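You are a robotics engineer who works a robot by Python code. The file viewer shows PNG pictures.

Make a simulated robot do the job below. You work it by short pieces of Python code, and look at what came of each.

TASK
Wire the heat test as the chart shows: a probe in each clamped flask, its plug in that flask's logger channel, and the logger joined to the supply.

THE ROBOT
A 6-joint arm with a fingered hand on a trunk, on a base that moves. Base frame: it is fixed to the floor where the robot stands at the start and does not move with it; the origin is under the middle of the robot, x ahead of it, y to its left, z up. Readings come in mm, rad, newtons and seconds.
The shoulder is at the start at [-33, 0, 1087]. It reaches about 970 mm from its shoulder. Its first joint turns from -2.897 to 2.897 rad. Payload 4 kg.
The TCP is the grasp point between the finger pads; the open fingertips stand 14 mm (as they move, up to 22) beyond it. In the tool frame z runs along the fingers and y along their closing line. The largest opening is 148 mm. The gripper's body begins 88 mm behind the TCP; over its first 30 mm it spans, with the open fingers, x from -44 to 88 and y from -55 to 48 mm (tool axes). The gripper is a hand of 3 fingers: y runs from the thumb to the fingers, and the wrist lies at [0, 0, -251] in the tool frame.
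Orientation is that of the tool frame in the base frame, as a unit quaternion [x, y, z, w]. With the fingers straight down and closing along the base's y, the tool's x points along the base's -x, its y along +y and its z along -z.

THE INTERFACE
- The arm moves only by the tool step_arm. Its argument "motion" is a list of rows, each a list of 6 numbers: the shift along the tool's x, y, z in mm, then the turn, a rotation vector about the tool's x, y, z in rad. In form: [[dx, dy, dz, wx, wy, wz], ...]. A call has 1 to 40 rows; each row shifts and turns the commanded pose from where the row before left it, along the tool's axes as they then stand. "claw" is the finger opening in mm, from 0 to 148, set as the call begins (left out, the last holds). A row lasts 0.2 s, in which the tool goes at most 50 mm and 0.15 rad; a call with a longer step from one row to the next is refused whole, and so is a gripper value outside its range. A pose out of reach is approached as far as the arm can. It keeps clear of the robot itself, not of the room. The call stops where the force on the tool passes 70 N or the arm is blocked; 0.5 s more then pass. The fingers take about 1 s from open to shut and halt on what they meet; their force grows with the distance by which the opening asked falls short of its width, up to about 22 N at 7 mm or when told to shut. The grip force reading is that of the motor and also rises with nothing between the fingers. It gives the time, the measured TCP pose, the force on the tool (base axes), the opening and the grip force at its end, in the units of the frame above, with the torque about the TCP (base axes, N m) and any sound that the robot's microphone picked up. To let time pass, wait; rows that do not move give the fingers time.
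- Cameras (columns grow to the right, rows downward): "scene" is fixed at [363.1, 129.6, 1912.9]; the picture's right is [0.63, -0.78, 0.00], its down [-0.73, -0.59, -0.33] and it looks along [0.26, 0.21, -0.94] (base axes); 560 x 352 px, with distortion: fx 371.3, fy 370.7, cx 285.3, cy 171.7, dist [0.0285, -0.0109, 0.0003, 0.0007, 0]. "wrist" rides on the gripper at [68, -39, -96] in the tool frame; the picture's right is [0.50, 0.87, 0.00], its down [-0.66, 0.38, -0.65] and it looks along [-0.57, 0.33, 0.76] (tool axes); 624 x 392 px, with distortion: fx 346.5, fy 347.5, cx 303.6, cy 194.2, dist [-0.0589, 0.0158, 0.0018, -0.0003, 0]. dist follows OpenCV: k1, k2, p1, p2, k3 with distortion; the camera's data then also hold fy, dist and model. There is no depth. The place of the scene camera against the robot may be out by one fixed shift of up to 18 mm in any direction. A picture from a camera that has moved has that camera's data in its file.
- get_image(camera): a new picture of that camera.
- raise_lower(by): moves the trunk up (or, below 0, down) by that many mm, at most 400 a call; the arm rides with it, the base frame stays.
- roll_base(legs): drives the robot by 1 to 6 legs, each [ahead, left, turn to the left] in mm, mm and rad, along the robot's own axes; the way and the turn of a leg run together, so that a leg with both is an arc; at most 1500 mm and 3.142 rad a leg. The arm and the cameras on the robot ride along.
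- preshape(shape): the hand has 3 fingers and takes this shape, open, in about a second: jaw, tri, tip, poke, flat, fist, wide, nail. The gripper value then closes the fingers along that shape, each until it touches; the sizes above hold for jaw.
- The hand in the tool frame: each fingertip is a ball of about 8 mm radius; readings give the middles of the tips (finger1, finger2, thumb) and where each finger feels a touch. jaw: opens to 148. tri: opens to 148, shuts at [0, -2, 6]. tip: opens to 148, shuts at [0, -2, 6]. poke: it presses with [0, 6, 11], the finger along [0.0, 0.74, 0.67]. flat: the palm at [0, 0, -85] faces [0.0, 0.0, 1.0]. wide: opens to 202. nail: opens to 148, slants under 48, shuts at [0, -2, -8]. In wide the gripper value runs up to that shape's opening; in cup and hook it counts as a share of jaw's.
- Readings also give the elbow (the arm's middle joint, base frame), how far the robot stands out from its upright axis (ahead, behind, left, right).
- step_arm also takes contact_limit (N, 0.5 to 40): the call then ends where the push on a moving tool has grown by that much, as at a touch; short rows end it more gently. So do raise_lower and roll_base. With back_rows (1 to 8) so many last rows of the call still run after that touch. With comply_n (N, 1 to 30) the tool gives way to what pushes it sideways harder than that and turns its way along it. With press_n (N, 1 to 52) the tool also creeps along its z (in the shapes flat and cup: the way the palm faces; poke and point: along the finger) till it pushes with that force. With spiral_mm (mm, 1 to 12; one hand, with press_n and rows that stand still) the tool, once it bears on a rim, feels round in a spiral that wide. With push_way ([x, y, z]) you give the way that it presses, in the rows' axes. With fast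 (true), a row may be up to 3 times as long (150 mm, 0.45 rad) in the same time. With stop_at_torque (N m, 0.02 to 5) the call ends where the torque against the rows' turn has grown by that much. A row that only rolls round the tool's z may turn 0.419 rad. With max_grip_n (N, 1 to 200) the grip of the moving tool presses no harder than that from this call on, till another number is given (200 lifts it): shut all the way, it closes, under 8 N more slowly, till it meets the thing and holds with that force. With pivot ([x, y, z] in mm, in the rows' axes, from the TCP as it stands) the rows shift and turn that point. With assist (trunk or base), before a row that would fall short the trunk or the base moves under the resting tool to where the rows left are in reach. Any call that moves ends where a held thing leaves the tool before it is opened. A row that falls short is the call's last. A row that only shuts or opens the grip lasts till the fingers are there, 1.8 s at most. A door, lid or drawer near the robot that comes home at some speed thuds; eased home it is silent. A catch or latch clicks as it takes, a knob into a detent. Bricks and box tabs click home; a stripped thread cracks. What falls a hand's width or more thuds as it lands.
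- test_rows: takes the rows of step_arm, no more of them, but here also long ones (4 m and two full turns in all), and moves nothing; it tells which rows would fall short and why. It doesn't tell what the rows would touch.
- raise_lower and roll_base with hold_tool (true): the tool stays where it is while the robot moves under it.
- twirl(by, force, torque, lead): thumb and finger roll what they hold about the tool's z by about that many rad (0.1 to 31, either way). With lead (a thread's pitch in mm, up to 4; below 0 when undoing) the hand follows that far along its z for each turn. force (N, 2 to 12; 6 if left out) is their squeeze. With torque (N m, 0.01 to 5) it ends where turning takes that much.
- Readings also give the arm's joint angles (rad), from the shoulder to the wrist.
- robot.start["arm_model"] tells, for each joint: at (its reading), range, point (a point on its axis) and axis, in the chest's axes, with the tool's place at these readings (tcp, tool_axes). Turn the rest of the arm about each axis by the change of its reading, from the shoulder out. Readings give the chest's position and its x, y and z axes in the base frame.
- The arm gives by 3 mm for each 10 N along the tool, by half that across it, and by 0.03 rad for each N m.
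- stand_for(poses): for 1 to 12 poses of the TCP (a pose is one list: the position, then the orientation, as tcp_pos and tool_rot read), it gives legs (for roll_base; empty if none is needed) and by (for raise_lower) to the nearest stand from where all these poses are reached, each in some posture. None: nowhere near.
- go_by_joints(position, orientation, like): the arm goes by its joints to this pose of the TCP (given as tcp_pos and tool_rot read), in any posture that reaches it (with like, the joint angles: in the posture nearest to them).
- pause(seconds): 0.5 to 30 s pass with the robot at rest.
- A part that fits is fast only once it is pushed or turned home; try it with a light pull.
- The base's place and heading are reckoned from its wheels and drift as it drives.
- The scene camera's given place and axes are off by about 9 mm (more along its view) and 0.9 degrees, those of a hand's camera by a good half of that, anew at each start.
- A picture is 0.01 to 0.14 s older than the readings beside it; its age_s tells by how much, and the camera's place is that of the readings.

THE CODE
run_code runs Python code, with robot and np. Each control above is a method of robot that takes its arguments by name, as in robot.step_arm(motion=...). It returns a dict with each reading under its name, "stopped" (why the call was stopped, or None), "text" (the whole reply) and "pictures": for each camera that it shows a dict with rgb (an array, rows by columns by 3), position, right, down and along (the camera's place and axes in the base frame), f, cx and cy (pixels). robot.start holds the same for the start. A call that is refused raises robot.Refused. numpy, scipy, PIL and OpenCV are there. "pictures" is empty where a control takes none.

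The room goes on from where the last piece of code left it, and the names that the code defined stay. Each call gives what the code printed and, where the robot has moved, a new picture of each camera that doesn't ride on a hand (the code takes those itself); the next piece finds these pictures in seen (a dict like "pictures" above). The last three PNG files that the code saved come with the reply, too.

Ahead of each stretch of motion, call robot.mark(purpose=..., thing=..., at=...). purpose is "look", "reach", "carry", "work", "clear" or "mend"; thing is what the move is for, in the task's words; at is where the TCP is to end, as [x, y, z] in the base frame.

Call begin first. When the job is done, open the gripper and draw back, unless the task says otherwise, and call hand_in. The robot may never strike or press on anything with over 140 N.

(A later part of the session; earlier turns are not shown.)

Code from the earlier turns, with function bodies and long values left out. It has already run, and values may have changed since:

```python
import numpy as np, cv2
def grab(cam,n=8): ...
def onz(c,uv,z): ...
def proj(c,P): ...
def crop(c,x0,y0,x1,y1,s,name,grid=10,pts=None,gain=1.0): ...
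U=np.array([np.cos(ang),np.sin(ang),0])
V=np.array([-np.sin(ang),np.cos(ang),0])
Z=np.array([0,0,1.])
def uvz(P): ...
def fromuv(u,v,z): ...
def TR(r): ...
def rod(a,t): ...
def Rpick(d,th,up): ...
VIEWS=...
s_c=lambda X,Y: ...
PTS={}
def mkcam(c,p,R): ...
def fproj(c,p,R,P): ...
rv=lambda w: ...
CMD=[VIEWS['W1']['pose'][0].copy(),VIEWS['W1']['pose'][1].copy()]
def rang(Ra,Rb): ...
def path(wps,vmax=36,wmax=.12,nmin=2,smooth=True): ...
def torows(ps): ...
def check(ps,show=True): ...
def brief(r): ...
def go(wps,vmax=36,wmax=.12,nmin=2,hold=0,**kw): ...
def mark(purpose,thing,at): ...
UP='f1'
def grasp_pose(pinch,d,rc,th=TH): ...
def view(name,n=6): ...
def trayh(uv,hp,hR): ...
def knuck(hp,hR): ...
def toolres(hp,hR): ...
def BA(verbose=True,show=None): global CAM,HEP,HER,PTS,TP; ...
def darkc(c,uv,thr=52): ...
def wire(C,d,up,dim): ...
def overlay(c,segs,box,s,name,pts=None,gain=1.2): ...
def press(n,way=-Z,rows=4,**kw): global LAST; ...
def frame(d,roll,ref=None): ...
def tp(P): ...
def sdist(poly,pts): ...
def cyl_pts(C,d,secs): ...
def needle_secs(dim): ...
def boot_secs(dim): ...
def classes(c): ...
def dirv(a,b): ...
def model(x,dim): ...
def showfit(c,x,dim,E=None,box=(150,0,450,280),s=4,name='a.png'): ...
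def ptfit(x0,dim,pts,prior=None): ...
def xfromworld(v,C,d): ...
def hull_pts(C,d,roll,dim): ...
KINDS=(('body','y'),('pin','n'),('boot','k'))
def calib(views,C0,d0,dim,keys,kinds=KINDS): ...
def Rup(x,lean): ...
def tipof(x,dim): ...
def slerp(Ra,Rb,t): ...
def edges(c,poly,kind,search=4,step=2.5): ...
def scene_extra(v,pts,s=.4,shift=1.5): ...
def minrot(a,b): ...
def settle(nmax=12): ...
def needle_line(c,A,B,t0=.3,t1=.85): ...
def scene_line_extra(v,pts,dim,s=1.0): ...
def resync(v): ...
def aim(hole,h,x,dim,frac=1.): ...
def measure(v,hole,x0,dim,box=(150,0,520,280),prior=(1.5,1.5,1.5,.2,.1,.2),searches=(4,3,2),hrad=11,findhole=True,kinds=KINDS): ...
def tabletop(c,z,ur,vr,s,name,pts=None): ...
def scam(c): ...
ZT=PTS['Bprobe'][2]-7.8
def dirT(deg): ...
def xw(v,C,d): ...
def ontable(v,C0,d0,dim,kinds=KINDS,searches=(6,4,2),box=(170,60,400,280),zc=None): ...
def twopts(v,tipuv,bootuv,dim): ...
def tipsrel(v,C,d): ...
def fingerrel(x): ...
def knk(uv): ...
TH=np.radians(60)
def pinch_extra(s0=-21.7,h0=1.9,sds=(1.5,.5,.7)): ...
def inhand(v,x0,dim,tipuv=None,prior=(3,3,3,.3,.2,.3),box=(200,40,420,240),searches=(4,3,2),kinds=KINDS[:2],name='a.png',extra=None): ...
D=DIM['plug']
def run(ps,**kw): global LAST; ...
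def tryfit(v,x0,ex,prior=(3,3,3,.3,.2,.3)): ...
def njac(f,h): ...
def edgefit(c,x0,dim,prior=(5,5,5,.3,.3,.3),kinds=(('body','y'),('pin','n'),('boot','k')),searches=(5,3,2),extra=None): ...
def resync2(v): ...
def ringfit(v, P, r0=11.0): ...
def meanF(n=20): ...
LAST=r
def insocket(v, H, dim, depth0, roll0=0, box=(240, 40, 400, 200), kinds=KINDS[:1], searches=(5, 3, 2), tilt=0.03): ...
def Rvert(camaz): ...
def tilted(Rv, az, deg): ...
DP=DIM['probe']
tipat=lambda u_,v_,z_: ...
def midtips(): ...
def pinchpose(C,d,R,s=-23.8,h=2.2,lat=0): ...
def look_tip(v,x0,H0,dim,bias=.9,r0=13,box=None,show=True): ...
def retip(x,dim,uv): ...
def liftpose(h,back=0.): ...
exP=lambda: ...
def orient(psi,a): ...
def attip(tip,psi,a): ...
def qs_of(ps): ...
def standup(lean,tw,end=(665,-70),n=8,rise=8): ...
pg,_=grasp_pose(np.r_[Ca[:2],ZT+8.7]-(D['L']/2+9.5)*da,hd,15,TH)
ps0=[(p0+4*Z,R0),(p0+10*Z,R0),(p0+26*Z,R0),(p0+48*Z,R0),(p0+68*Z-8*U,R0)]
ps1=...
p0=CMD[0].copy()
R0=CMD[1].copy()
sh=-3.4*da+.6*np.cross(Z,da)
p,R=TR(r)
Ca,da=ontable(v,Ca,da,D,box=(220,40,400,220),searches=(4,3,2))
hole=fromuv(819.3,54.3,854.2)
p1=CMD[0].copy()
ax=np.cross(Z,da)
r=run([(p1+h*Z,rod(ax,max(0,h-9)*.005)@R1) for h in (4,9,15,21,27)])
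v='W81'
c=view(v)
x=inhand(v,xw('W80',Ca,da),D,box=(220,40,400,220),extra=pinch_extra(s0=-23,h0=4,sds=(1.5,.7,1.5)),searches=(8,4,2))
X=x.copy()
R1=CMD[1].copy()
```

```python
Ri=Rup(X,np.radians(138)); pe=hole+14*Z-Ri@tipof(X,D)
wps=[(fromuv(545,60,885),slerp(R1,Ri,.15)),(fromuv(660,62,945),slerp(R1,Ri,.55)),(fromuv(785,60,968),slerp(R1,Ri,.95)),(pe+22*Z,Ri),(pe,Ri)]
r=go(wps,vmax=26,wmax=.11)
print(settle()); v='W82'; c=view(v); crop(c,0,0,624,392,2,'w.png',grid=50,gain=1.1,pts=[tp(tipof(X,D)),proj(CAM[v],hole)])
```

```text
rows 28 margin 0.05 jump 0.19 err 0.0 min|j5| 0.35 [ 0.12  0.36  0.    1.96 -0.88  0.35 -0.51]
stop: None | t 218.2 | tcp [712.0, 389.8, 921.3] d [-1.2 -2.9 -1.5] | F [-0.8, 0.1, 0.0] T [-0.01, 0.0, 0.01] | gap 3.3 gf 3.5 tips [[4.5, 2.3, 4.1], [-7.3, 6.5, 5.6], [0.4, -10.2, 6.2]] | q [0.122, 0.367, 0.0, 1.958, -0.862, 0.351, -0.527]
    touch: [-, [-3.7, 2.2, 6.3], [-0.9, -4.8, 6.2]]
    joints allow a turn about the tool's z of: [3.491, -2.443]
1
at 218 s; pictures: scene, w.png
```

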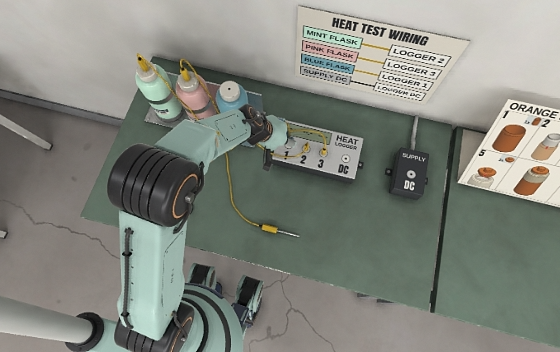

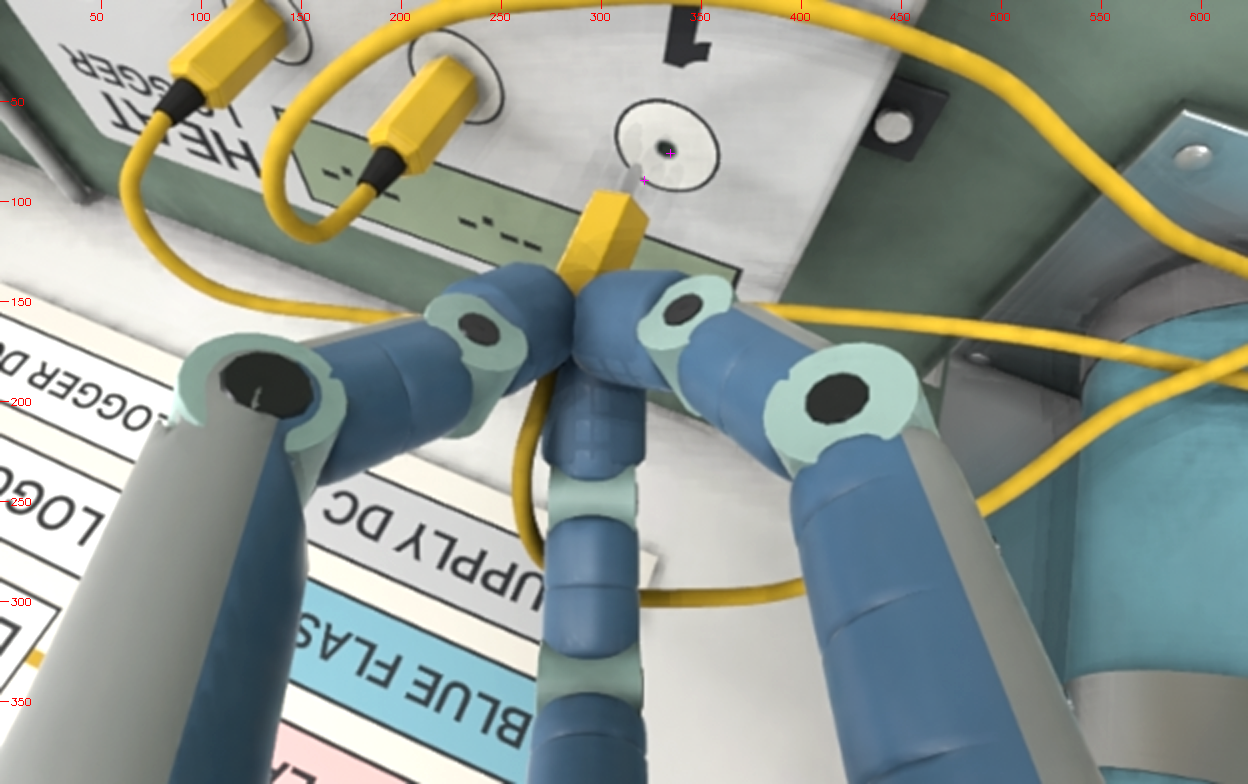

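```python
x=inhand(v,X,D,tipuv=(319,84),box=(270,40,370,160),extra=pinch_extra(s0=-23,h0=4.5,sds=(1.5,1,2)),searches=(4,3,2)); fingerrel(x)
H,rr,n=ringfit(v,onz(CAM[v],(333,74),854.2),13); print(uvz(H),rr,n)
for ex in (pinch_extra(s0=-23,h0=4.5,sds=(1.5,1,2)),None): xf=tryfit(v,x,ex)
```

```text
x [ 4.2 -1.3 27.7] [60.  -9.5 -9.8] ex [0.3 0.8 0.2] {'body': 43, 'pin': 26} tip [813.9  50.2 867.4] d [-0.08  -0.032 -0.996]
finger s,rad,ang [(-19.6, 13.6, 93), (-23.9, 10.5, 151), (-21.2, 10.2, 28)]
[818.2353195   53.12193404 854.2       ] 12.893432512988563 60
W82 [ 4.2 -1.4 27.6] [ 60.   -9.5 -10.1] pinch [-22.5   0.8   4.8] rms 0.37 mean 0.00 tip [18.7  1.6 51.8] range 161.7 tip-H [-4.4 -2.9 13.2]
W82 [ 3.8 -1.1 28.7] [59.6 -9.8 -9.4] pinch [-23.2   1.6   5.7] rms 0.35 mean 0.01 tip [18.4  1.8 52.8] range 162.7 tip-H [-3.7 -3.1 12.4]
at 218 s; pictures: a.png
```

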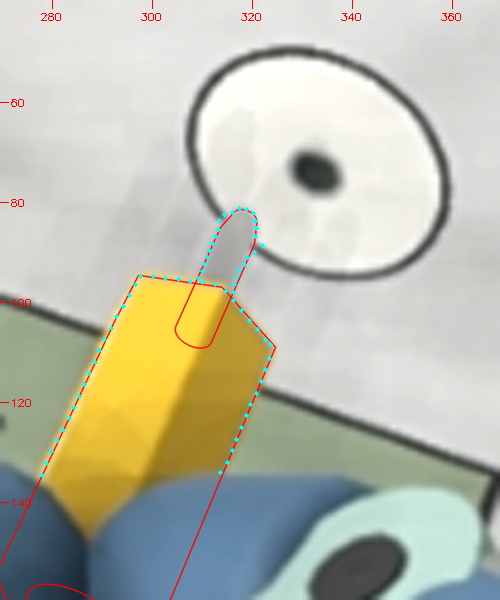

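```python
X=xf.copy(); X[:3]+=1.6*(tipof(X,D)-HEP)/163
resync2(v); pe,Ri=aim(H,2.2,X,D,frac=.8)
mark('work',"plug of the blue flask's lead, into logger channel 1",pe-7*Z)
r=go([(pe+2*Z,Ri),(pe,Ri)],vmax=5,wmax=.035,nmin=3)
print(settle()); v='W83'; c=view(v); x,T,H=look_tip(v,X,H,D); print(tp(tipof(X,D)))
```

```text
rows 3 margin 0.54 jump 0.12 err 0.1 min|j5| 0.25 [ 0.14  0.36  0.    2.02 -1.14  0.25 -0.22]
stop: None | t 219.3 | tcp [710.2, 390.6, 911.5] d [-0.6 -0.8 -0.6] | F [0.3, 0.0, -0.5] T [0.01, -0.01, -0.02] | gap 3.3 gf 4.1 tips [[4.5, 2.3, 4.1], [-7.3, 6.5, 5.6], [0.4, -10.2, 6.2]] | q [0.131, 0.368, 0.0, 2.019, -1.159, 0.262, -0.197]
    touch: [-, [-3.8, 1.6, 6.3], [-0.9, -4.8, 7.3]]
    joints allow a turn about the tool's z of: [3.142, -2.793]
1
x [ 4.2 -1.1 28.8] [63.1 -7.  -7.2] ring 12.92 60 tip-hole [ 0.1 -0.9  3.5] dir [ 0.06  -0.028 -0.998] px [317.6  85.2] [322.   80.2]
[318.4738544   83.05203514]
at 219 s; pictures: scene, b.png
```

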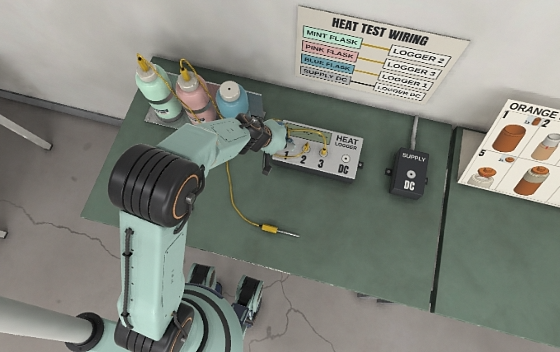

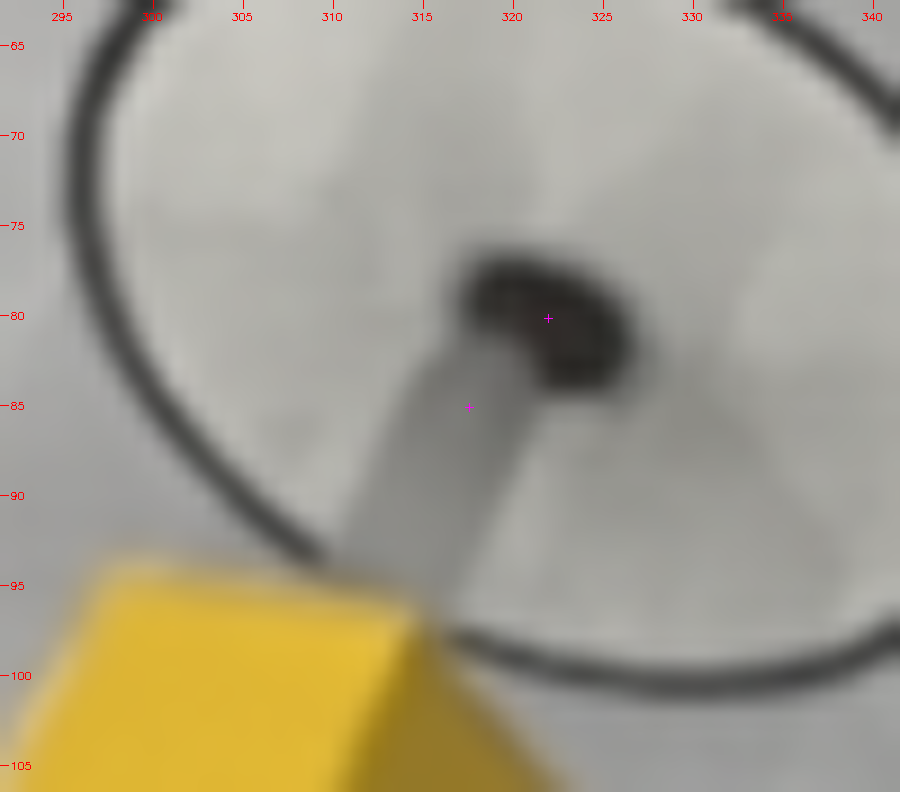

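```python
x=retip(X.copy(),D,(318.3,83.2)); p,R=VIEWS[v]['pose']; off=H+.6*Z-(p+R@tipof(x,D)); print(uvz(off).round(2))
p0=CMD[0].copy(); R0=CMD[1].copy()
r=run([(p0+off*[.8,.8,.4],R0),(p0+off,R0)])
print(settle()); v='W84'; c=view(v); X=x.copy(); x,T,H=look_tip(v,x,H,D)
p,R=VIEWS[v]['pose']; print('tip-hole',uvz(p+R@tipof(X,D)-H).round(2))
```

```text
[ 0.5   0.86 -2.17]
stop: None | t 220.1 | tcp [711.1, 394.0, 907.9] d [ 0.2  1.6 -2. ] | F [-0.8, -0.1, -0.4] T [0.01, -0.01, 0.05] | gap 3.3 gf 3.4 tips [[4.5, 2.3, 4.1], [-7.3, 6.5, 5.6], [0.4, -10.2, 6.2]] | q [0.127, 0.377, 0.0, 2.016, -1.178, 0.262, -0.176]
    touch: [-, -, [-0.1, -4.5, 7.3]]
    joints allow a turn about the tool's z of: [3.142, -2.793]
1
x [ 4.  -1.  29.2] [62.2 -7.8 -7.7] ring 12.8 55 tip-hole [ 1.8  0.1 -0.8] dir [ 0.04  -0.023 -0.999] px [317.9  84.5] [317.3  83. ]
tip-hole [ 1.4   0.13 -1.3 ]
at 220 s; pictures: scene, b.png
```

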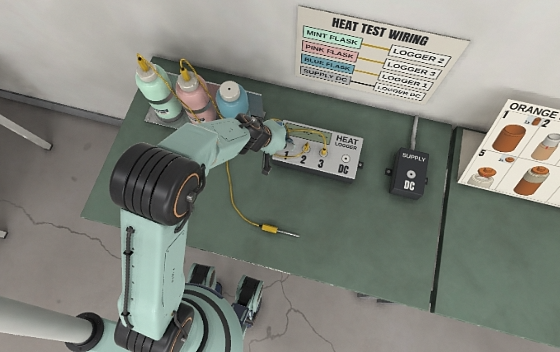

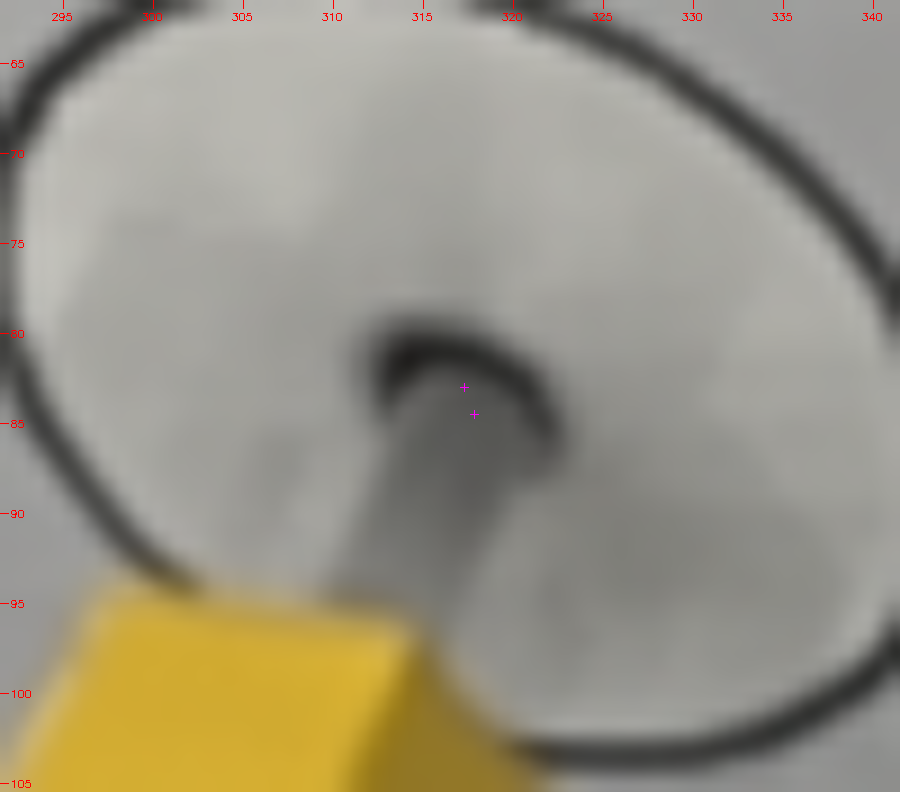

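```python
Ts3=VIEWS[v]['pose'][0].copy(); p0=CMD[0].copy()
r=run([(p0+(-.6*U-.2*V)-h*Z,R0) for h in (1.1,2.2,3.3,4.4,5.5)],contact_limit=3.8)
print(settle()); v='W85'; c=view(v); mv=uvz(VIEWS[v]['pose'][0]-Ts3); print('moved',mv.round(1))
H,rr,n=ringfit(v,H,13); print(uvz(H),rr,n)
y,xx=insocket(v,H,D,max(0,-mv[2]),x[5],box=(260,50,400,180),tilt=.08); fingerrel(xx)
```

```text
stop: None | t 221.6 | tcp [710.2, 394.1, 905.2] d [-0.2  2.2  0.8] | F [0.5, 0.5, 2.5] T [-0.01, 0.0, 0.02] | gap 2.8 gf 6.4 tips [[4.5, 2.3, 4.1], [-6.7, 5.5, 5.5], [0.4, -10.2, 6.2]] | q [0.127, 0.382, 0.0, 2.023, -1.223, 0.257, -0.131]
    touch: [-, [-3.2, 1.1, 6.2], [-1.2, -4.4, 6.5]]
    joints allow a turn about the tool's z of: [3.142, -2.793]
1
moved [-1.4 -0.2 -3.1]
[818.78796414  53.86951551 854.2       ] 12.807326856414836 51
depth 2.8 of 13.8 tilt [ 1.8 -0.9] roll -8 off [0.04 0.12] {'body': 51}
finger s,rad,ang [(-20.1, 14.0, 93), (-23.8, 9.8, 145), (-21.7, 10.4, 29)]
at 222 s; pictures: scene, a.png
```

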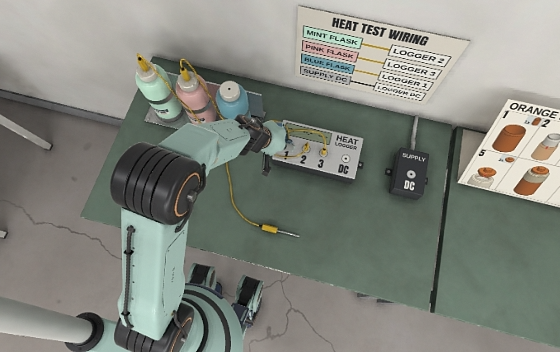

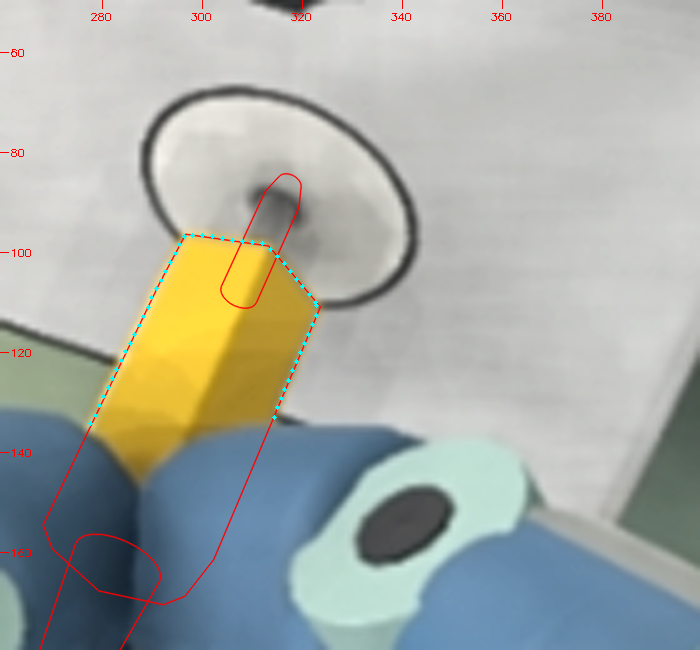

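```python
Ts3=VIEWS[v]['pose'][0].copy(); p0=CMD[0].copy()
r=run([(p0+(.3*U-.4*V)*h/2-h*Z,R0) for h in (.9,1.7,2.3)])
print(settle()); v='W86'; c=view(v); mv=uvz(VIEWS[v]['pose'][0]-Ts3); print('moved',mv.round(1))
H,rr,n=ringfit(v,H,13); print(uvz(H),rr,n)
y,xx=insocket(v,H,D,y[0]-mv[2],xx[5],box=(260,50,400,180),tilt=.08); fingerrel(xx)
```

```text
stop: None | t 222.7 | tcp [710.9, 393.0, 903.1] d [-0.   1.4  1. ] | F [0.1, 0.6, 3.7] T [-0.01, -0.05, 0.0] | gap 1.7 gf 4.2 tips [[5.0, 2.4, 6.8], [-8.8, 5.5, 5.6], [0.4, -10.2, 6.2]] | q [0.127, 0.387, 0.0, 2.021, -1.243, 0.255, -0.11]
    touch: [-, [-7.1, 2.2, 12.1], -]
    joints allow a turn about the tool's z of: [3.142, -2.967]
1
moved [ 1.  -0.1 -2.1]
[819.89407801  53.81864975 854.2       ] 12.904706057596567 52
depth 3.3 of 13.8 tilt [-0.9  2.6] roll -8 off [-0.01 -0.08] {'body': 47}
finger s,rad,ang [(-14.7, 16.5, 94), (-22.6, 12.2, 139), (-19.6, 12.3, 45)]
at 223 s; pictures: scene, a.png
```

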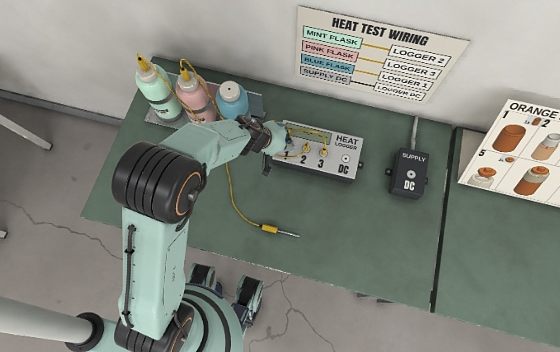

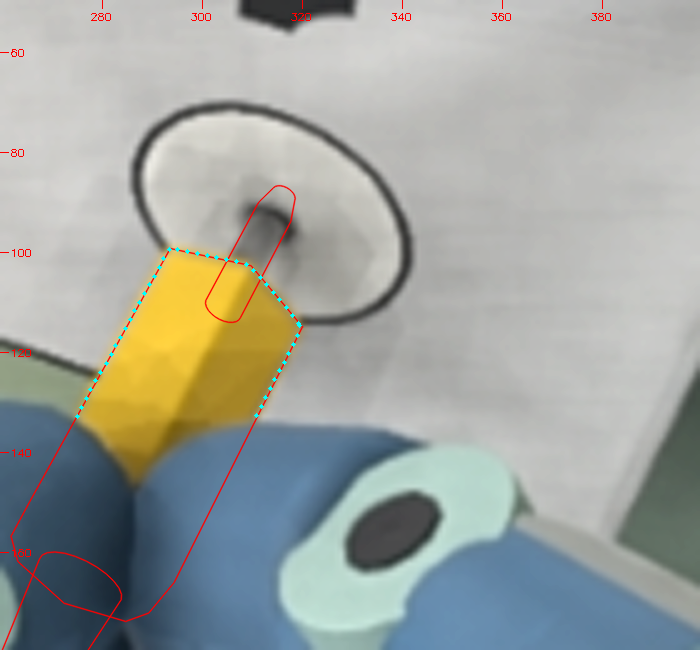

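```python
HL1=fromuv(819.2,53.8,854.2); zs=854.2-y[0]+D['pin']+D['L']
CMD[0],CMD[1]=TR(LAST); CMD[0]=CMD[0]-1*Z; Rv=minrot(CMD[1]@Z,-Z)@CMD[1]@rod(Z,-.35); pv=np.r_[HL1[:2],zs+6+7.8]
mark('work',"plug of the blue flask's lead, pressed home in logger channel 1",pv-11*Z)
p0=CMD[0].copy(); R0=CMD[1].copy()
ts=[0,.05,.12,.21,.32,.45,.6,.75,.88,.97,1]
ps=[(p0+(pv-p0)*[t,t,0]+((pv-p0)[2]*min(1,.45+1.6*t)+1.0*np.sin(np.pi*t))*Z,slerp(R0,Rv,t)) for t in ts]; check(ps); print(uvz(pv-p0))
r=run(ps,claw=14)
print(settle()); v='W87'; c=view(v)
P,rr,n=ringfit(v,HL1,13); print(None if P is None else uvz(P),rr,n)
y,xx=insocket(v,HL1 if P is None else P,D,3.3,xx[5]+.35,box=(230,80,400,240),tilt=.12,searches=(8,4,2)); fingerrel(xx)
```

```text
rows 11 margin 0.54 jump 0.30 err 0.0 min|j5| 0.25 [ 0.26  0.58  0.    1.5   0.05  0.91 -1.8 ]
[ 9.38920804 -9.71607058  5.51884479]
stop: None | t 225.4 | tcp [722.9, 386.9, 907.9] d [-0.6 -1.1  0.3] | F [-0.1, 0.6, 1.0] T [-0.01, 0.0, -0.03] | gap 13.7 gf 0.0 tips [[11.8, 7.2, 6.6], [-12.6, 7.6, 6.3], [-0.3, -14.6, 5.6]] | q [0.264, 0.574, 0.0, 1.499, 0.065, 0.911, -1.812]
    joints allow a turn about the tool's z of: [4.712, -1.047]
2
[818.49382796  53.19304785 854.2       ] 12.765798871596742 48
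depth 2.7 of 13.8 tilt [-5.9  2.2] roll 13 off [ 0.07 -0.04] {'body': 41}
finger s,rad,ang [(-19.4, 18.2, 74), (-22.4, 11.9, 179), (-22.2, 14.0, -25)]
at 226 s; pictures: scene, a.png
```

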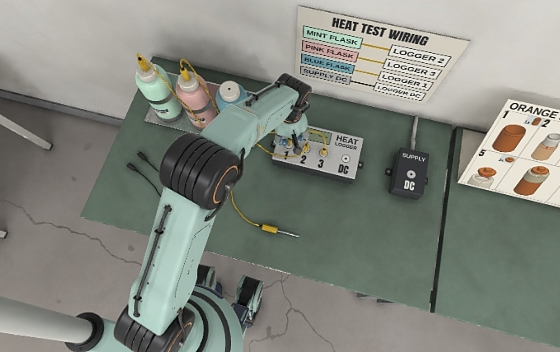

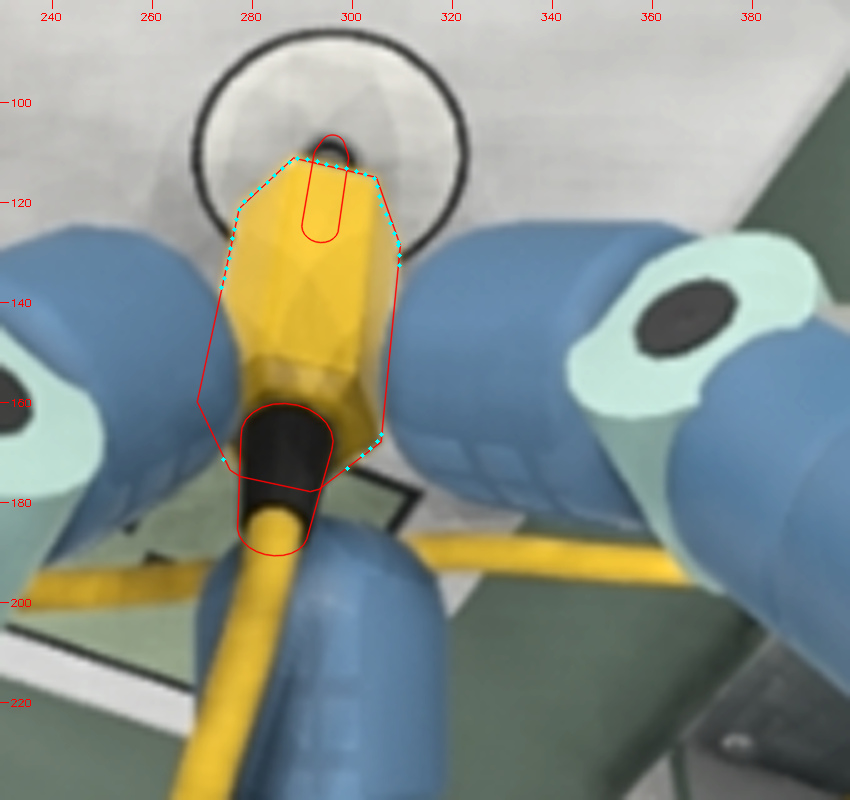

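```python
p0=CMD[0].copy(); R0=CMD[1].copy(); p1=p0+.4*Z+.4*U
r=run([(p1,R0)]*2,claw=0,max_grip_n=14); z0=r['tcp_pos'][2]
r=press(26,rows=11); print('down',z0-r['tcp_pos'][2])
print(settle()); v='W88'; c=view(v)
P,rr,n=ringfit(v,HL1,13); print(None if P is None else uvz(P),rr,n)
y,xx=insocket(v,HL1 if P is None else P,D,float(np.clip(3+z0-r['tcp_pos'][2]-1.5,3,13.8)),xx[5],box=(230,80,400,240)); fingerrel(xx)
```

```text
stop: None | t 227.3 | tcp [723.8, 388.8, 908.0] d [-0.   0.6 -0. ] | F [-1.3, 1.2, 0.3] T [0.0, 0.01, 0.0] | gap 1.3 gf 9.9 tips [[5.4, 2.3, 5.6], [-7.9, 6.4, 5.9], [0.2, -9.9, 5.4]] | q [0.264, 0.576, 0.0, 1.496, 0.065, 0.913, -1.81]
    touch: [[3.1, 0.4, 11.2], [-6.6, 2.0, 11.0], [-1.7, -5.0, 6.6]]
    joints allow a turn about the tool's z of: [4.712, -1.047]
stop: None | t 229.7 | tcp [723.2, 389.1, 902.5] d [-0.6  0.9 -5.5] | F [-3.0, 0.4, 26.0] T [0.07, 0.07, -0.03] | gap 1.9 gf 13.8 tips [[5.2, 2.4, 4.3], [-7.1, 5.7, 6.0], [-0.5, -9.2, 6.5]] | q [0.265, 0.585, 0.0, 1.497, 0.07, 0.895, -1.815]
    mean force: [-3.1, 1.1, 21.01]
    touch: [[3.3, 0.6, 12.3], [-6.7, 3.4, 10.1], [-2.2, -3.7, 5.6]]
    joints allow a turn about the tool's z of: [4.712, -1.047]
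down 5.5
1
[818.0358523   54.30372073 854.2       ] 12.748440640494117 48
depth 4.9 of 13.8 tilt [-1.1  3.9] roll -1 off [ 0.1 -0. ] {'body': 35}
finger s,rad,ang [(-20.3, 7.6, 109), (-18.8, 11.5, -170), (-18.9, 6.1, -35)]
at 230 s; pictures: scene, a.png
```

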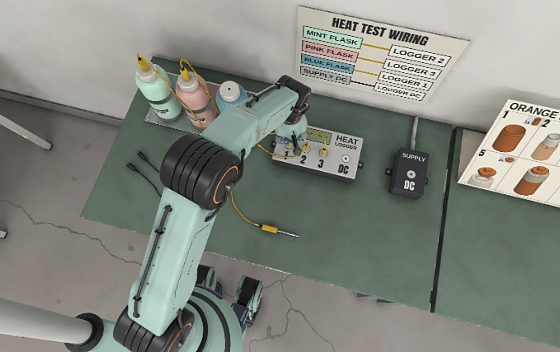

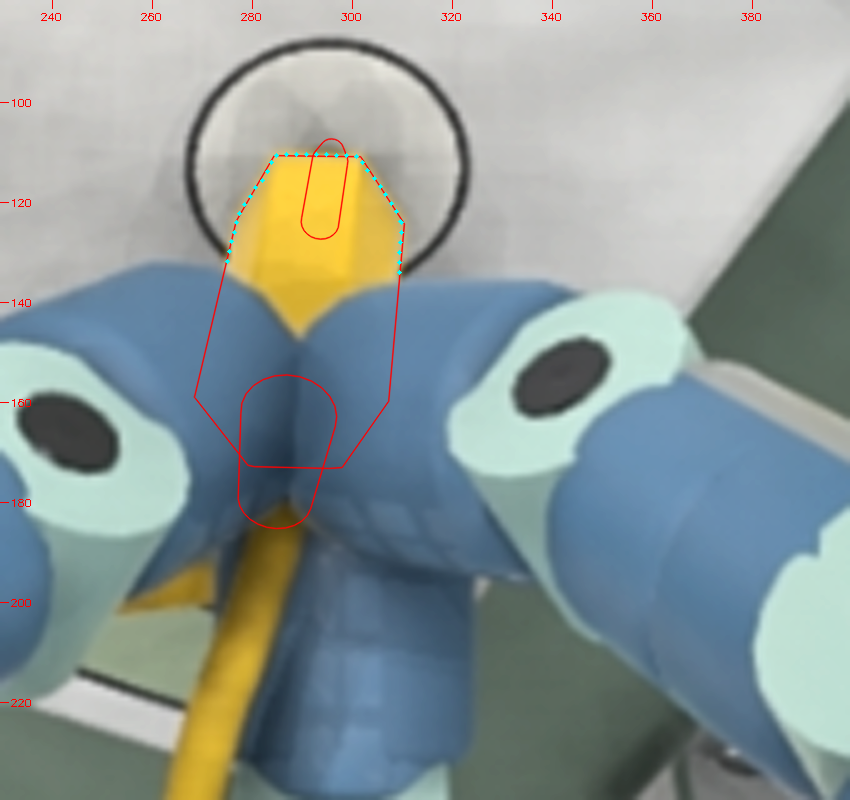

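```python
z0=r['tcp_pos'][2]; sh=CMD[1].T@(-1.0*U+2.0*V)
rows=[[float(a) for a in sh/3]+[0.,0.,0.]]*3+[[0.]*6]*6
r=robot.step_arm(motion=rows,press_n=30,push_way=[float(a) for a in CMD[1].T@(-Z)]); LAST=r; CMD[0]=TR(r)[0]; brief(r); print('down',z0-r['tcp_pos'][2])
print(settle()); v='W89'; c=view(v)
P,rr,n=ringfit(v,HL1,13); print(None if P is None else uvz(P),rr,n)
y,xx=insocket(v,HL1 if P is None else P,D,float(np.clip(y[0]+z0-r['tcp_pos'][2],3,13.8)),xx[5],box=(230,80,400,240)); fingerrel(xx)
```

```text
stop: None | t 231.7 | tcp [722.2, 389.2, 898.4] d [0. 0. 0.] | F [-3.8, 0.1, 29.9] T [0.09, -0.04, -0.04] | gap 2.0 gf 14.3 tips [[5.2, 2.4, 4.3], [-7.1, 5.7, 6.0], [-0.5, -9.2, 6.5]] | q [0.262, 0.588, 0.0, 1.511, 0.07, 0.874, -1.812]
    mean force: [-3.84, -0.05, 27.95]
    touch: [[3.3, 0.8, 12.9], [-6.7, 2.9, 12.5], [-2.6, -4.6, 7.2]]
    joints allow a turn about the tool's z of: [4.712, -1.222]
    heard: snap
down 4.100000000000023
1
[819.7108434   53.36308427 854.2       ] 12.765308195824405 43
depth 10.9 of 13.8 tilt [-0.8  1.1] roll -1 off [ 0.12 -0.08] {'body': 35}
finger s,rad,ang [(-21.6, 8.0, 99), (-20.3, 10.2, -173), (-19.7, 6.7, -24)]
at 232 s; pictures: scene, a.png
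```

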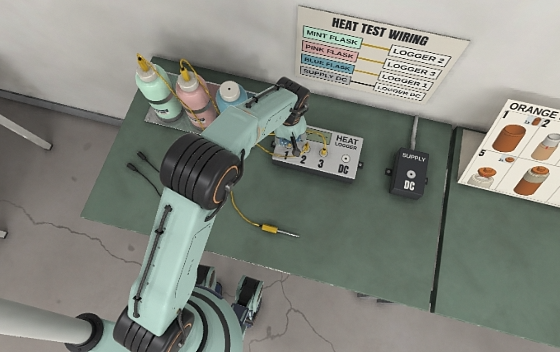

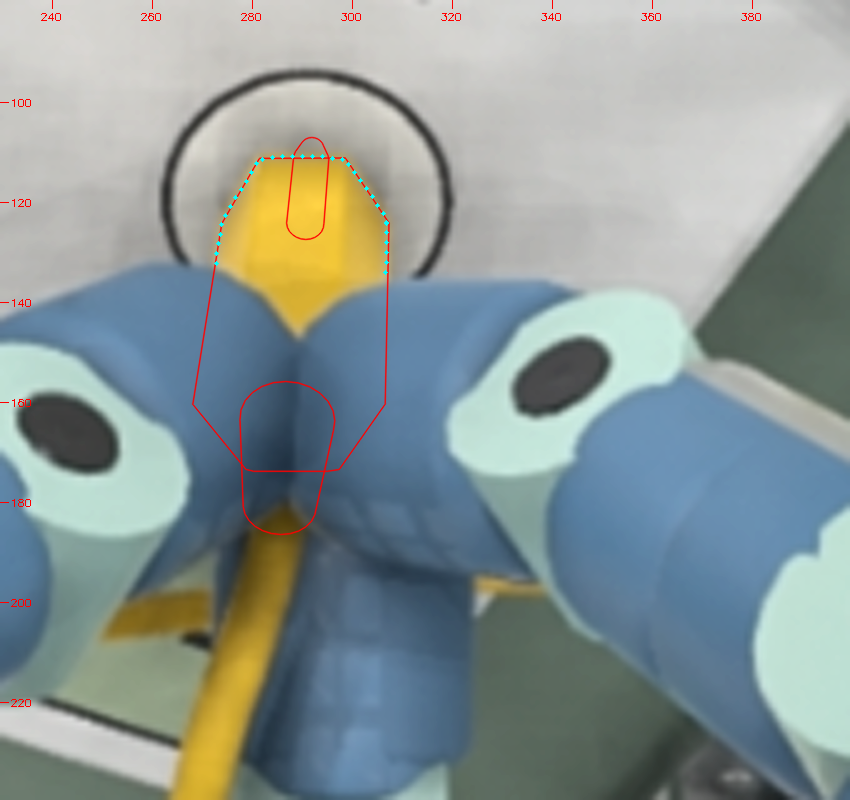

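```python
S=grab('scene',12); SC=scam(S); tabletop(SC,ZT+7.8,(500,660),(-70,190),4.6,'s.png')
```

```text
at 232 s; pictures: s.png
```

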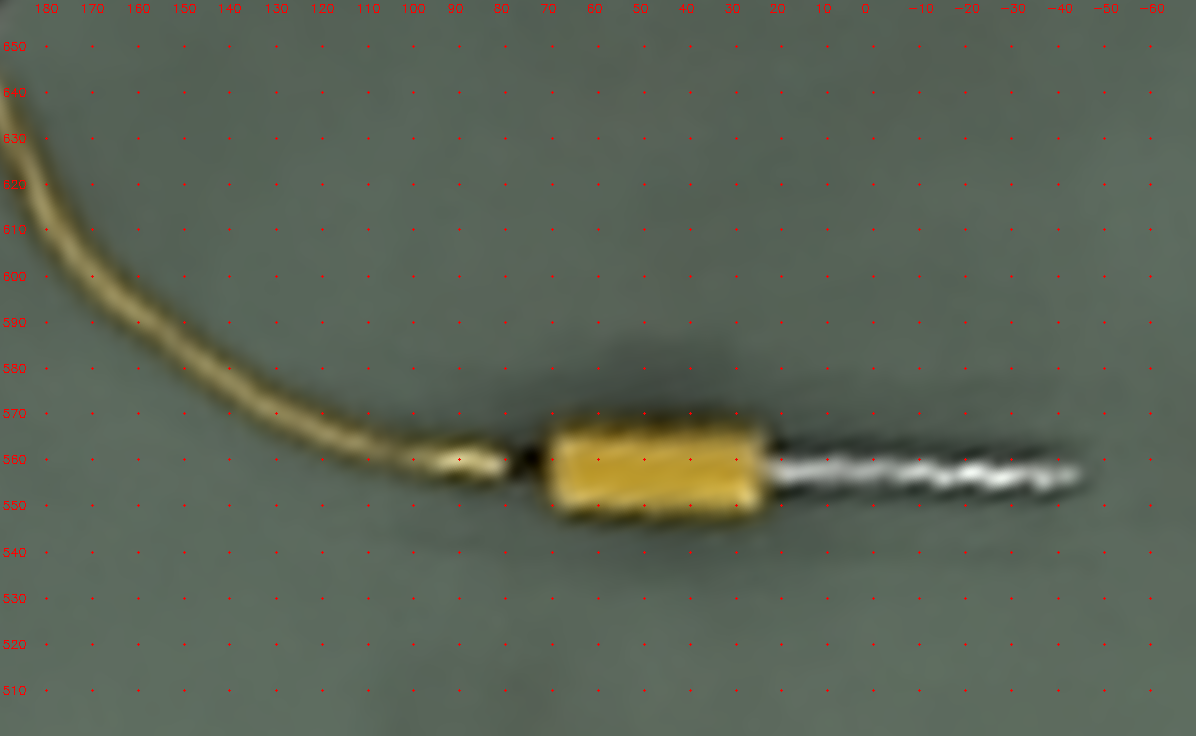

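```python
CMD[0],CMD[1]=TR(LAST); CMD[0]=CMD[0]-8.5*Z; p0=CMD[0].copy(); R0=CMD[1].copy()
Cc=fromuv(559.3,49.5,ZT+7.85); dc=dirT(-91.5)
Rg=Rpick(dc,TH,UP); pg,_=grasp_pose(np.r_[Cc[:2],ZT+8.7]-(DP['L']/2+10.5)*dc,dc,15,TH)
ps0=[(p0+5*Z,R0),(p0+11*Z,R0),(p0+28*Z,R0),(p0+52*Z,R0),(p0+76*Z-5*U,R0)]
sv=list(CMD); CMD[0],CMD[1]=ps0[-1]
ps1=path([(fromuv(745,62,985),slerp(R0,Rg,.25)),(fromuv(625,80,925),slerp(R0,Rg,.72)),(pg+38*Z+10*U,slerp(R0,Rg,.97)),(pg+11*Z,Rg)],vmax=36,wmax=.13); CMD[0],CMD[1]=sv
wj=check(ps0+ps1); assert wj[2]<1 and wj[0]>.05
mark('clear',"plug in logger channel 1",ps0[-1][0]); r=run(ps0,claw=30)
mark('reach',"probe for the blue flask",pg); r=run(ps1,claw=14.5)
print(settle()); v='W90'; c=view(v)
Cc,dc=ontable(v,Cc,dc,DP,box=(220,0,420,220),searches=(10,5,3,2)); tipsrel(v,Cc,dc)
```

```text
rows 25 margin 0.22 jump 0.09 err 0.0 min|j5| 0.87 [-0.3   0.71  0.    2.35 -1.29  1.07 -2.  ]
stop: None | t 233.2 | tcp [718.5, 387.2, 962.2] d [ 0.9  0.1 -3.7] | F [0.6, -0.6, 0.2] T [-0.01, 0.03, -0.02] | gap 30.1 gf 0.1 tips [[20.0, 11.8, 6.2], [-21.3, 11.9, 5.5], [-0.2, -22.2, 5.4]] | q [0.265, 0.49, 0.0, 1.482, 0.061, 1.011, -1.805]
    joints allow a turn about the tool's z of: [4.712, -1.222]
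stop: None | t 237.7 | tcp [474.9, 305.5, 829.1] d [-0.4 -2.6 -0.4] | F [0.5, -0.7, -0.7] T [0.0, 0.0, 0.0] | gap 15.3 gf 0.1 tips [[12.8, 6.7, 6.9], [-13.4, 8.0, 6.0], [0.0, -14.4, 6.2]] | q [-0.307, 0.714, 0.0, 2.356, -1.288, 1.075, -2.005]
    joints allow a turn about the tool's z of: [4.887, -0.873]
2
on table [560.4  48.4 808.1] dir -92.0 {'body': 97, 'pin': 107, 'boot': 1}
tips s,lat,h [[-19.2, -1.5, 29.7], [-30.7, -16.1, 11.2], [-30.7, 10.0, 11.1]]
at 238 s; pictures: scene, a.png
```

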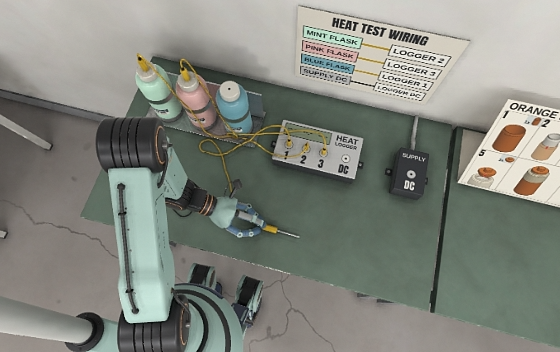

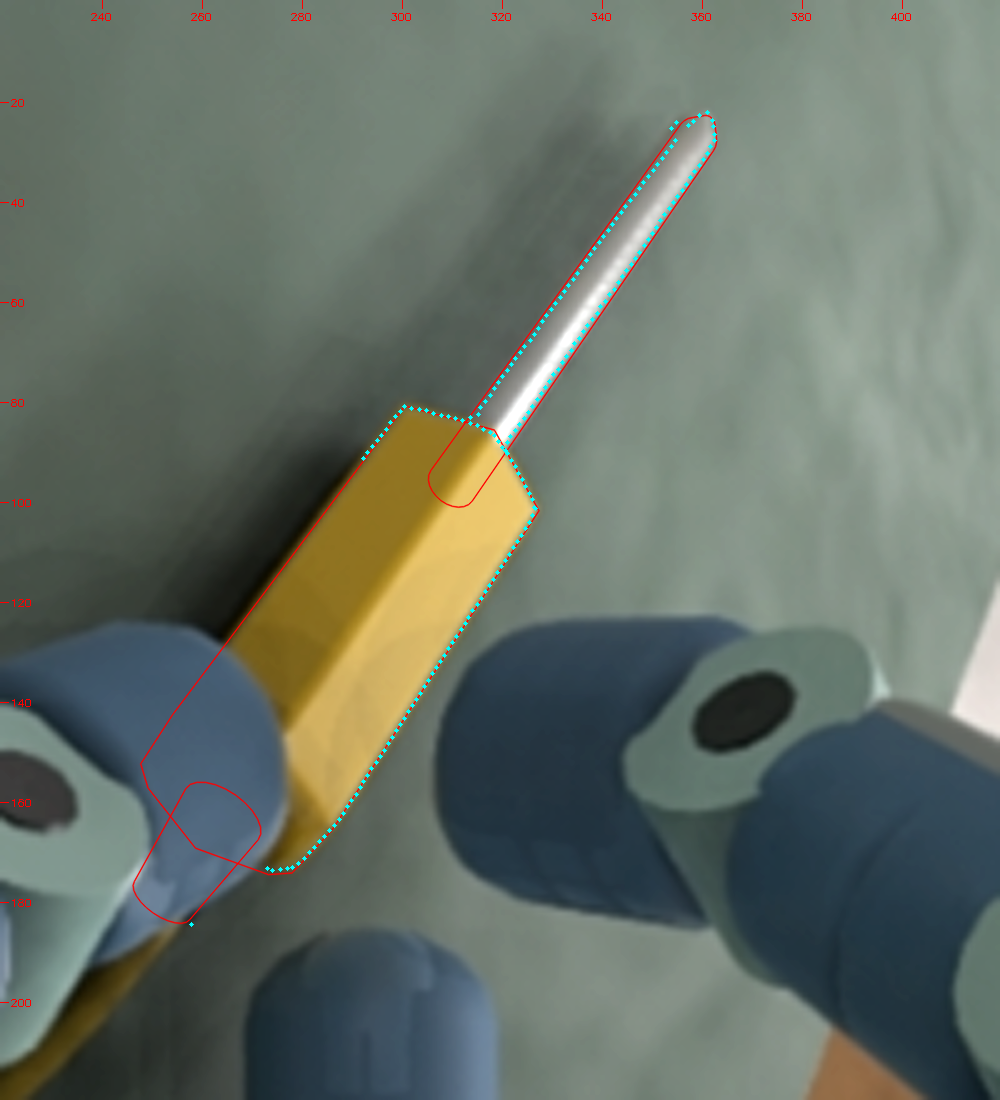

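```python
resync2(v); p0=CMD[0].copy(); R0=CMD[1].copy(); sh=-.4*dc+2.7*np.cross(Z,dc)
r=run([(p0-h*Z+sh*min(1,h/4),R0) for h in (2,5,8,9.5,10.7,11.9,13.1,14.3)],contact_limit=4)
p1=CMD[0].copy(); R1=CMD[1].copy()
r=run([(p1-1.8*Z,R1)]*2); p,R=TR(r); print('tip heights',((np.array(r['fingertips'])@R.T+p)[:,2]-ZT).round(1))
v='W91'; c=view(v); Cc,dc=ontable(v,Cc,dc,DP,box=(220,0,420,220),searches=(4,3,2)); tipsrel(v,Cc,dc)
```

```text
stop: stopped in row 7: the force on the tool changed by as much as was asked; the commanded pose now lies on the row's line, as far along as the tool got | t 239.6 | tcp [478.1, 308.6, 817.3] d [0. 0. 0.] | F [0.5, -0.1, 1.5] T [-0.01, -0.04, 0.02] | gap 15.2 gf 0.1 tips [[12.8, 6.7, 6.9], [-13.4, 8.0, 6.0], [0.0, -14.4, 6.2]] | q [-0.305, 0.747, 0.0, 2.332, -1.295, 1.072, -1.993]
    touch: [-, -, [-5.2, -16.4, 14.5]]
    joints allow a turn about the tool's z of: [4.887, -0.873]
    stopped in row 7: the force on the tool changed by as much as was asked; the commanded pose now lies on the row's line, as far along as the tool got
stop: None | t 240.4 | tcp [477.9, 308.7, 817.3] d [-0.2  0.1  1.8] | F [0.5, -0.5, 3.3] T [0.0, -0.06, -0.01] | gap 14.8 gf 0.0 tips [[12.8, 6.7, 6.9], [-13.4, 8.0, 6.0], [0.0, -14.4, 6.2]] | q [-0.307, 0.749, 0.0, 2.332, -1.295, 1.072, -1.991]
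    touch: [-, [-34.7, 11.5, -4.4], [-5.1, -16.2, 15.3]]
    joints allow a turn about the tool's z of: [4.887, -0.873]
tip heights [26.2  7.7  7.5]
on table [560.8  49.7 808.1] dir -92.2 {'body': 65, 'pin': 103, 'boot': 0}
tips s,lat,h [[-20.5, 1.5, 18.8], [-31.9, -13.1, 0.2], [-32.0, 13.0, 0.1]]
at 240 s; pictures: scene, a.png
```

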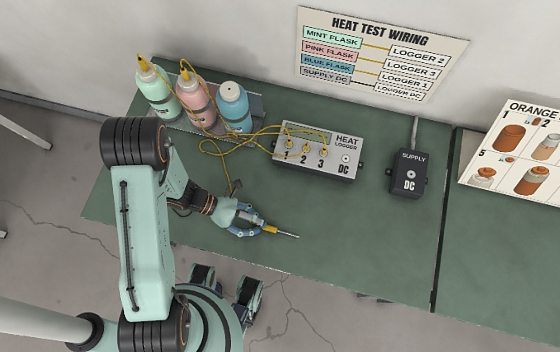

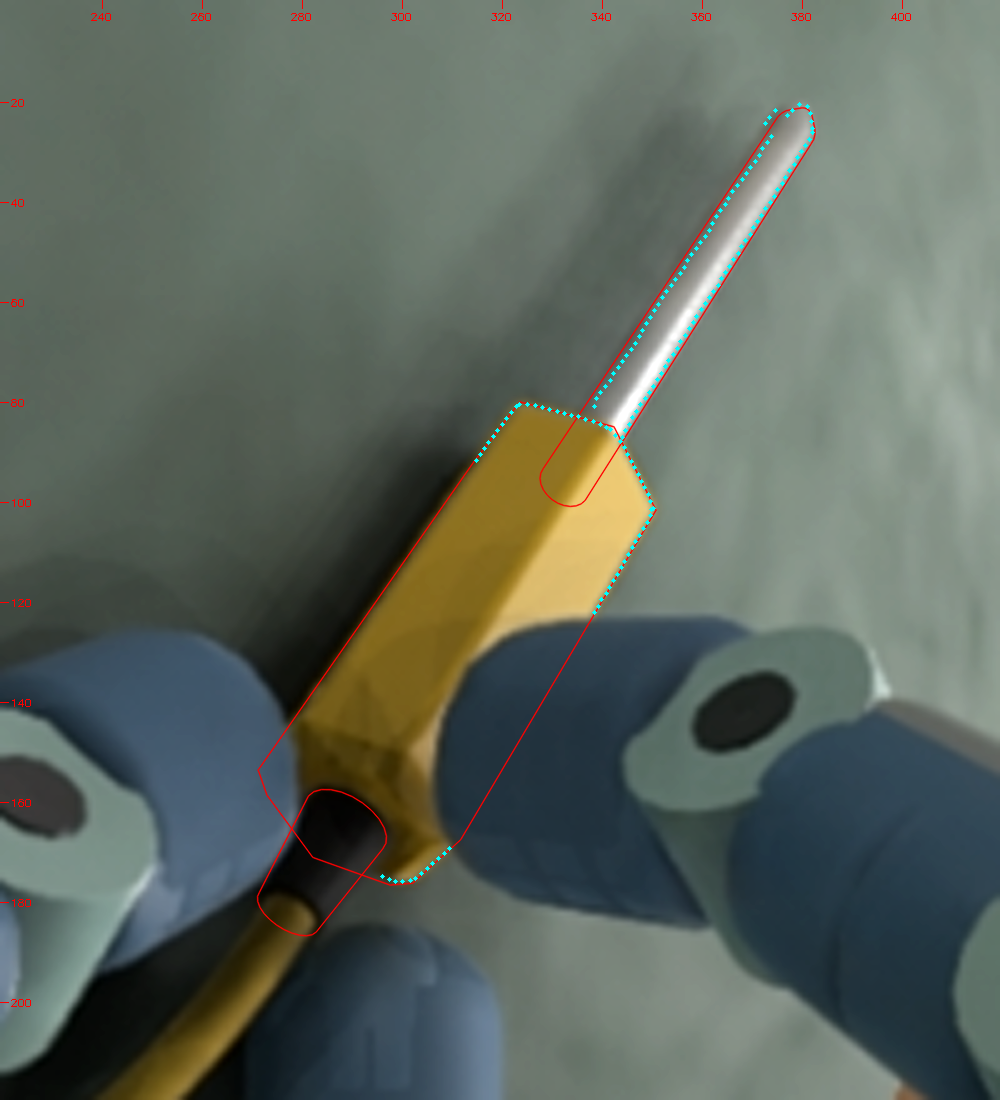

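```python
p1=CMD[0].copy(); R1=CMD[1].copy()
r=run([(p1-1.1*Z+1.3*dc,R1)]*3,claw=0,max_grip_n=8)
mark('carry',"probe, to the blue flask",PTS['blue']+140*Z)
p1=CMD[0].copy(); m=midtips(); pin0=p1+R1@m; ax=np.cross(Z,dc)
ps=[liftpose(h) for h in (4,9,15,22,29,35)]; check(ps); r=run(ps)
print(settle()); v='W92'; c=view(v); crop(c,220,0,420,220,5,'w.png',grid=20,gain=1.2)
x=inhand(v,np.r_[5.6,4.1,36.1,np.radians([65,0,-3])],DP,box=(220,0,420,220),extra=exP(),searches=(10,5,3,2),kinds=KINDS[:1]); fingerrel(x)
```

```text
stop: None | t 241.5 | tcp [477.5, 306.7, 816.4] d [-1.1 -0.7  2. ] | F [-0.1, 0.8, 2.4] T [-0.07, -0.06, -0.01] | gap 2.8 gf 6.4 tips [[7.8, 3.6, 6.1], [-8.4, 5.8, 6.9], [0.0, -9.5, 6.3]] | q [-0.304, 0.754, 0.0, 2.332, -1.3, 1.072, -1.986]
    mean force: [0.0, 0.35, 3.21]
    touch: [[6.5, 2.6, 13.3], [-6.7, 3.5, 10.4], [-3.1, -5.0, 7.0]]
    joints allow a turn about the tool's z of: [4.887, -0.873]
rows 6 margin 0.13 jump 0.06 err 0.0 min|j5| 0.86 [-0.19  0.48  0.    2.44 -1.31  0.86 -2.18]
stop: None | t 243.2 | tcp [480.9, 303.0, 851.1] d [0.3 0.4 1.1] | F [0.7, 0.4, 0.5] T [-0.02, 0.0, -0.01] | gap 1.2 gf 5.9 tips [[6.3, 2.0, 5.4], [-6.5, 5.8, 5.5], [0.0, -9.5, 6.3]] | q [-0.194, 0.478, 0.0, 2.445, -1.309, 0.859, -2.18]
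    touch: [[3.9, 1.0, 10.4], [-5.4, -0.2, 7.7], [-1.8, -4.6, 7.3]]
    joints allow a turn about the tool's z of: [5.061, -0.698]
1
x [ 5.9  4.  36.7] [66.4  0.7 -1.4] ex [-1.   0.1  0.2] {'body': 58} tip [558.  -43.1 799.6] d [-0.033 -0.941 -0.337]
finger s,rad,ang [(-29.0, 12.0, 84), (-32.4, 8.9, 159), (-32.7, 8.4, 11)]
at 243 s; pictures: scene, w.png, a.png
```

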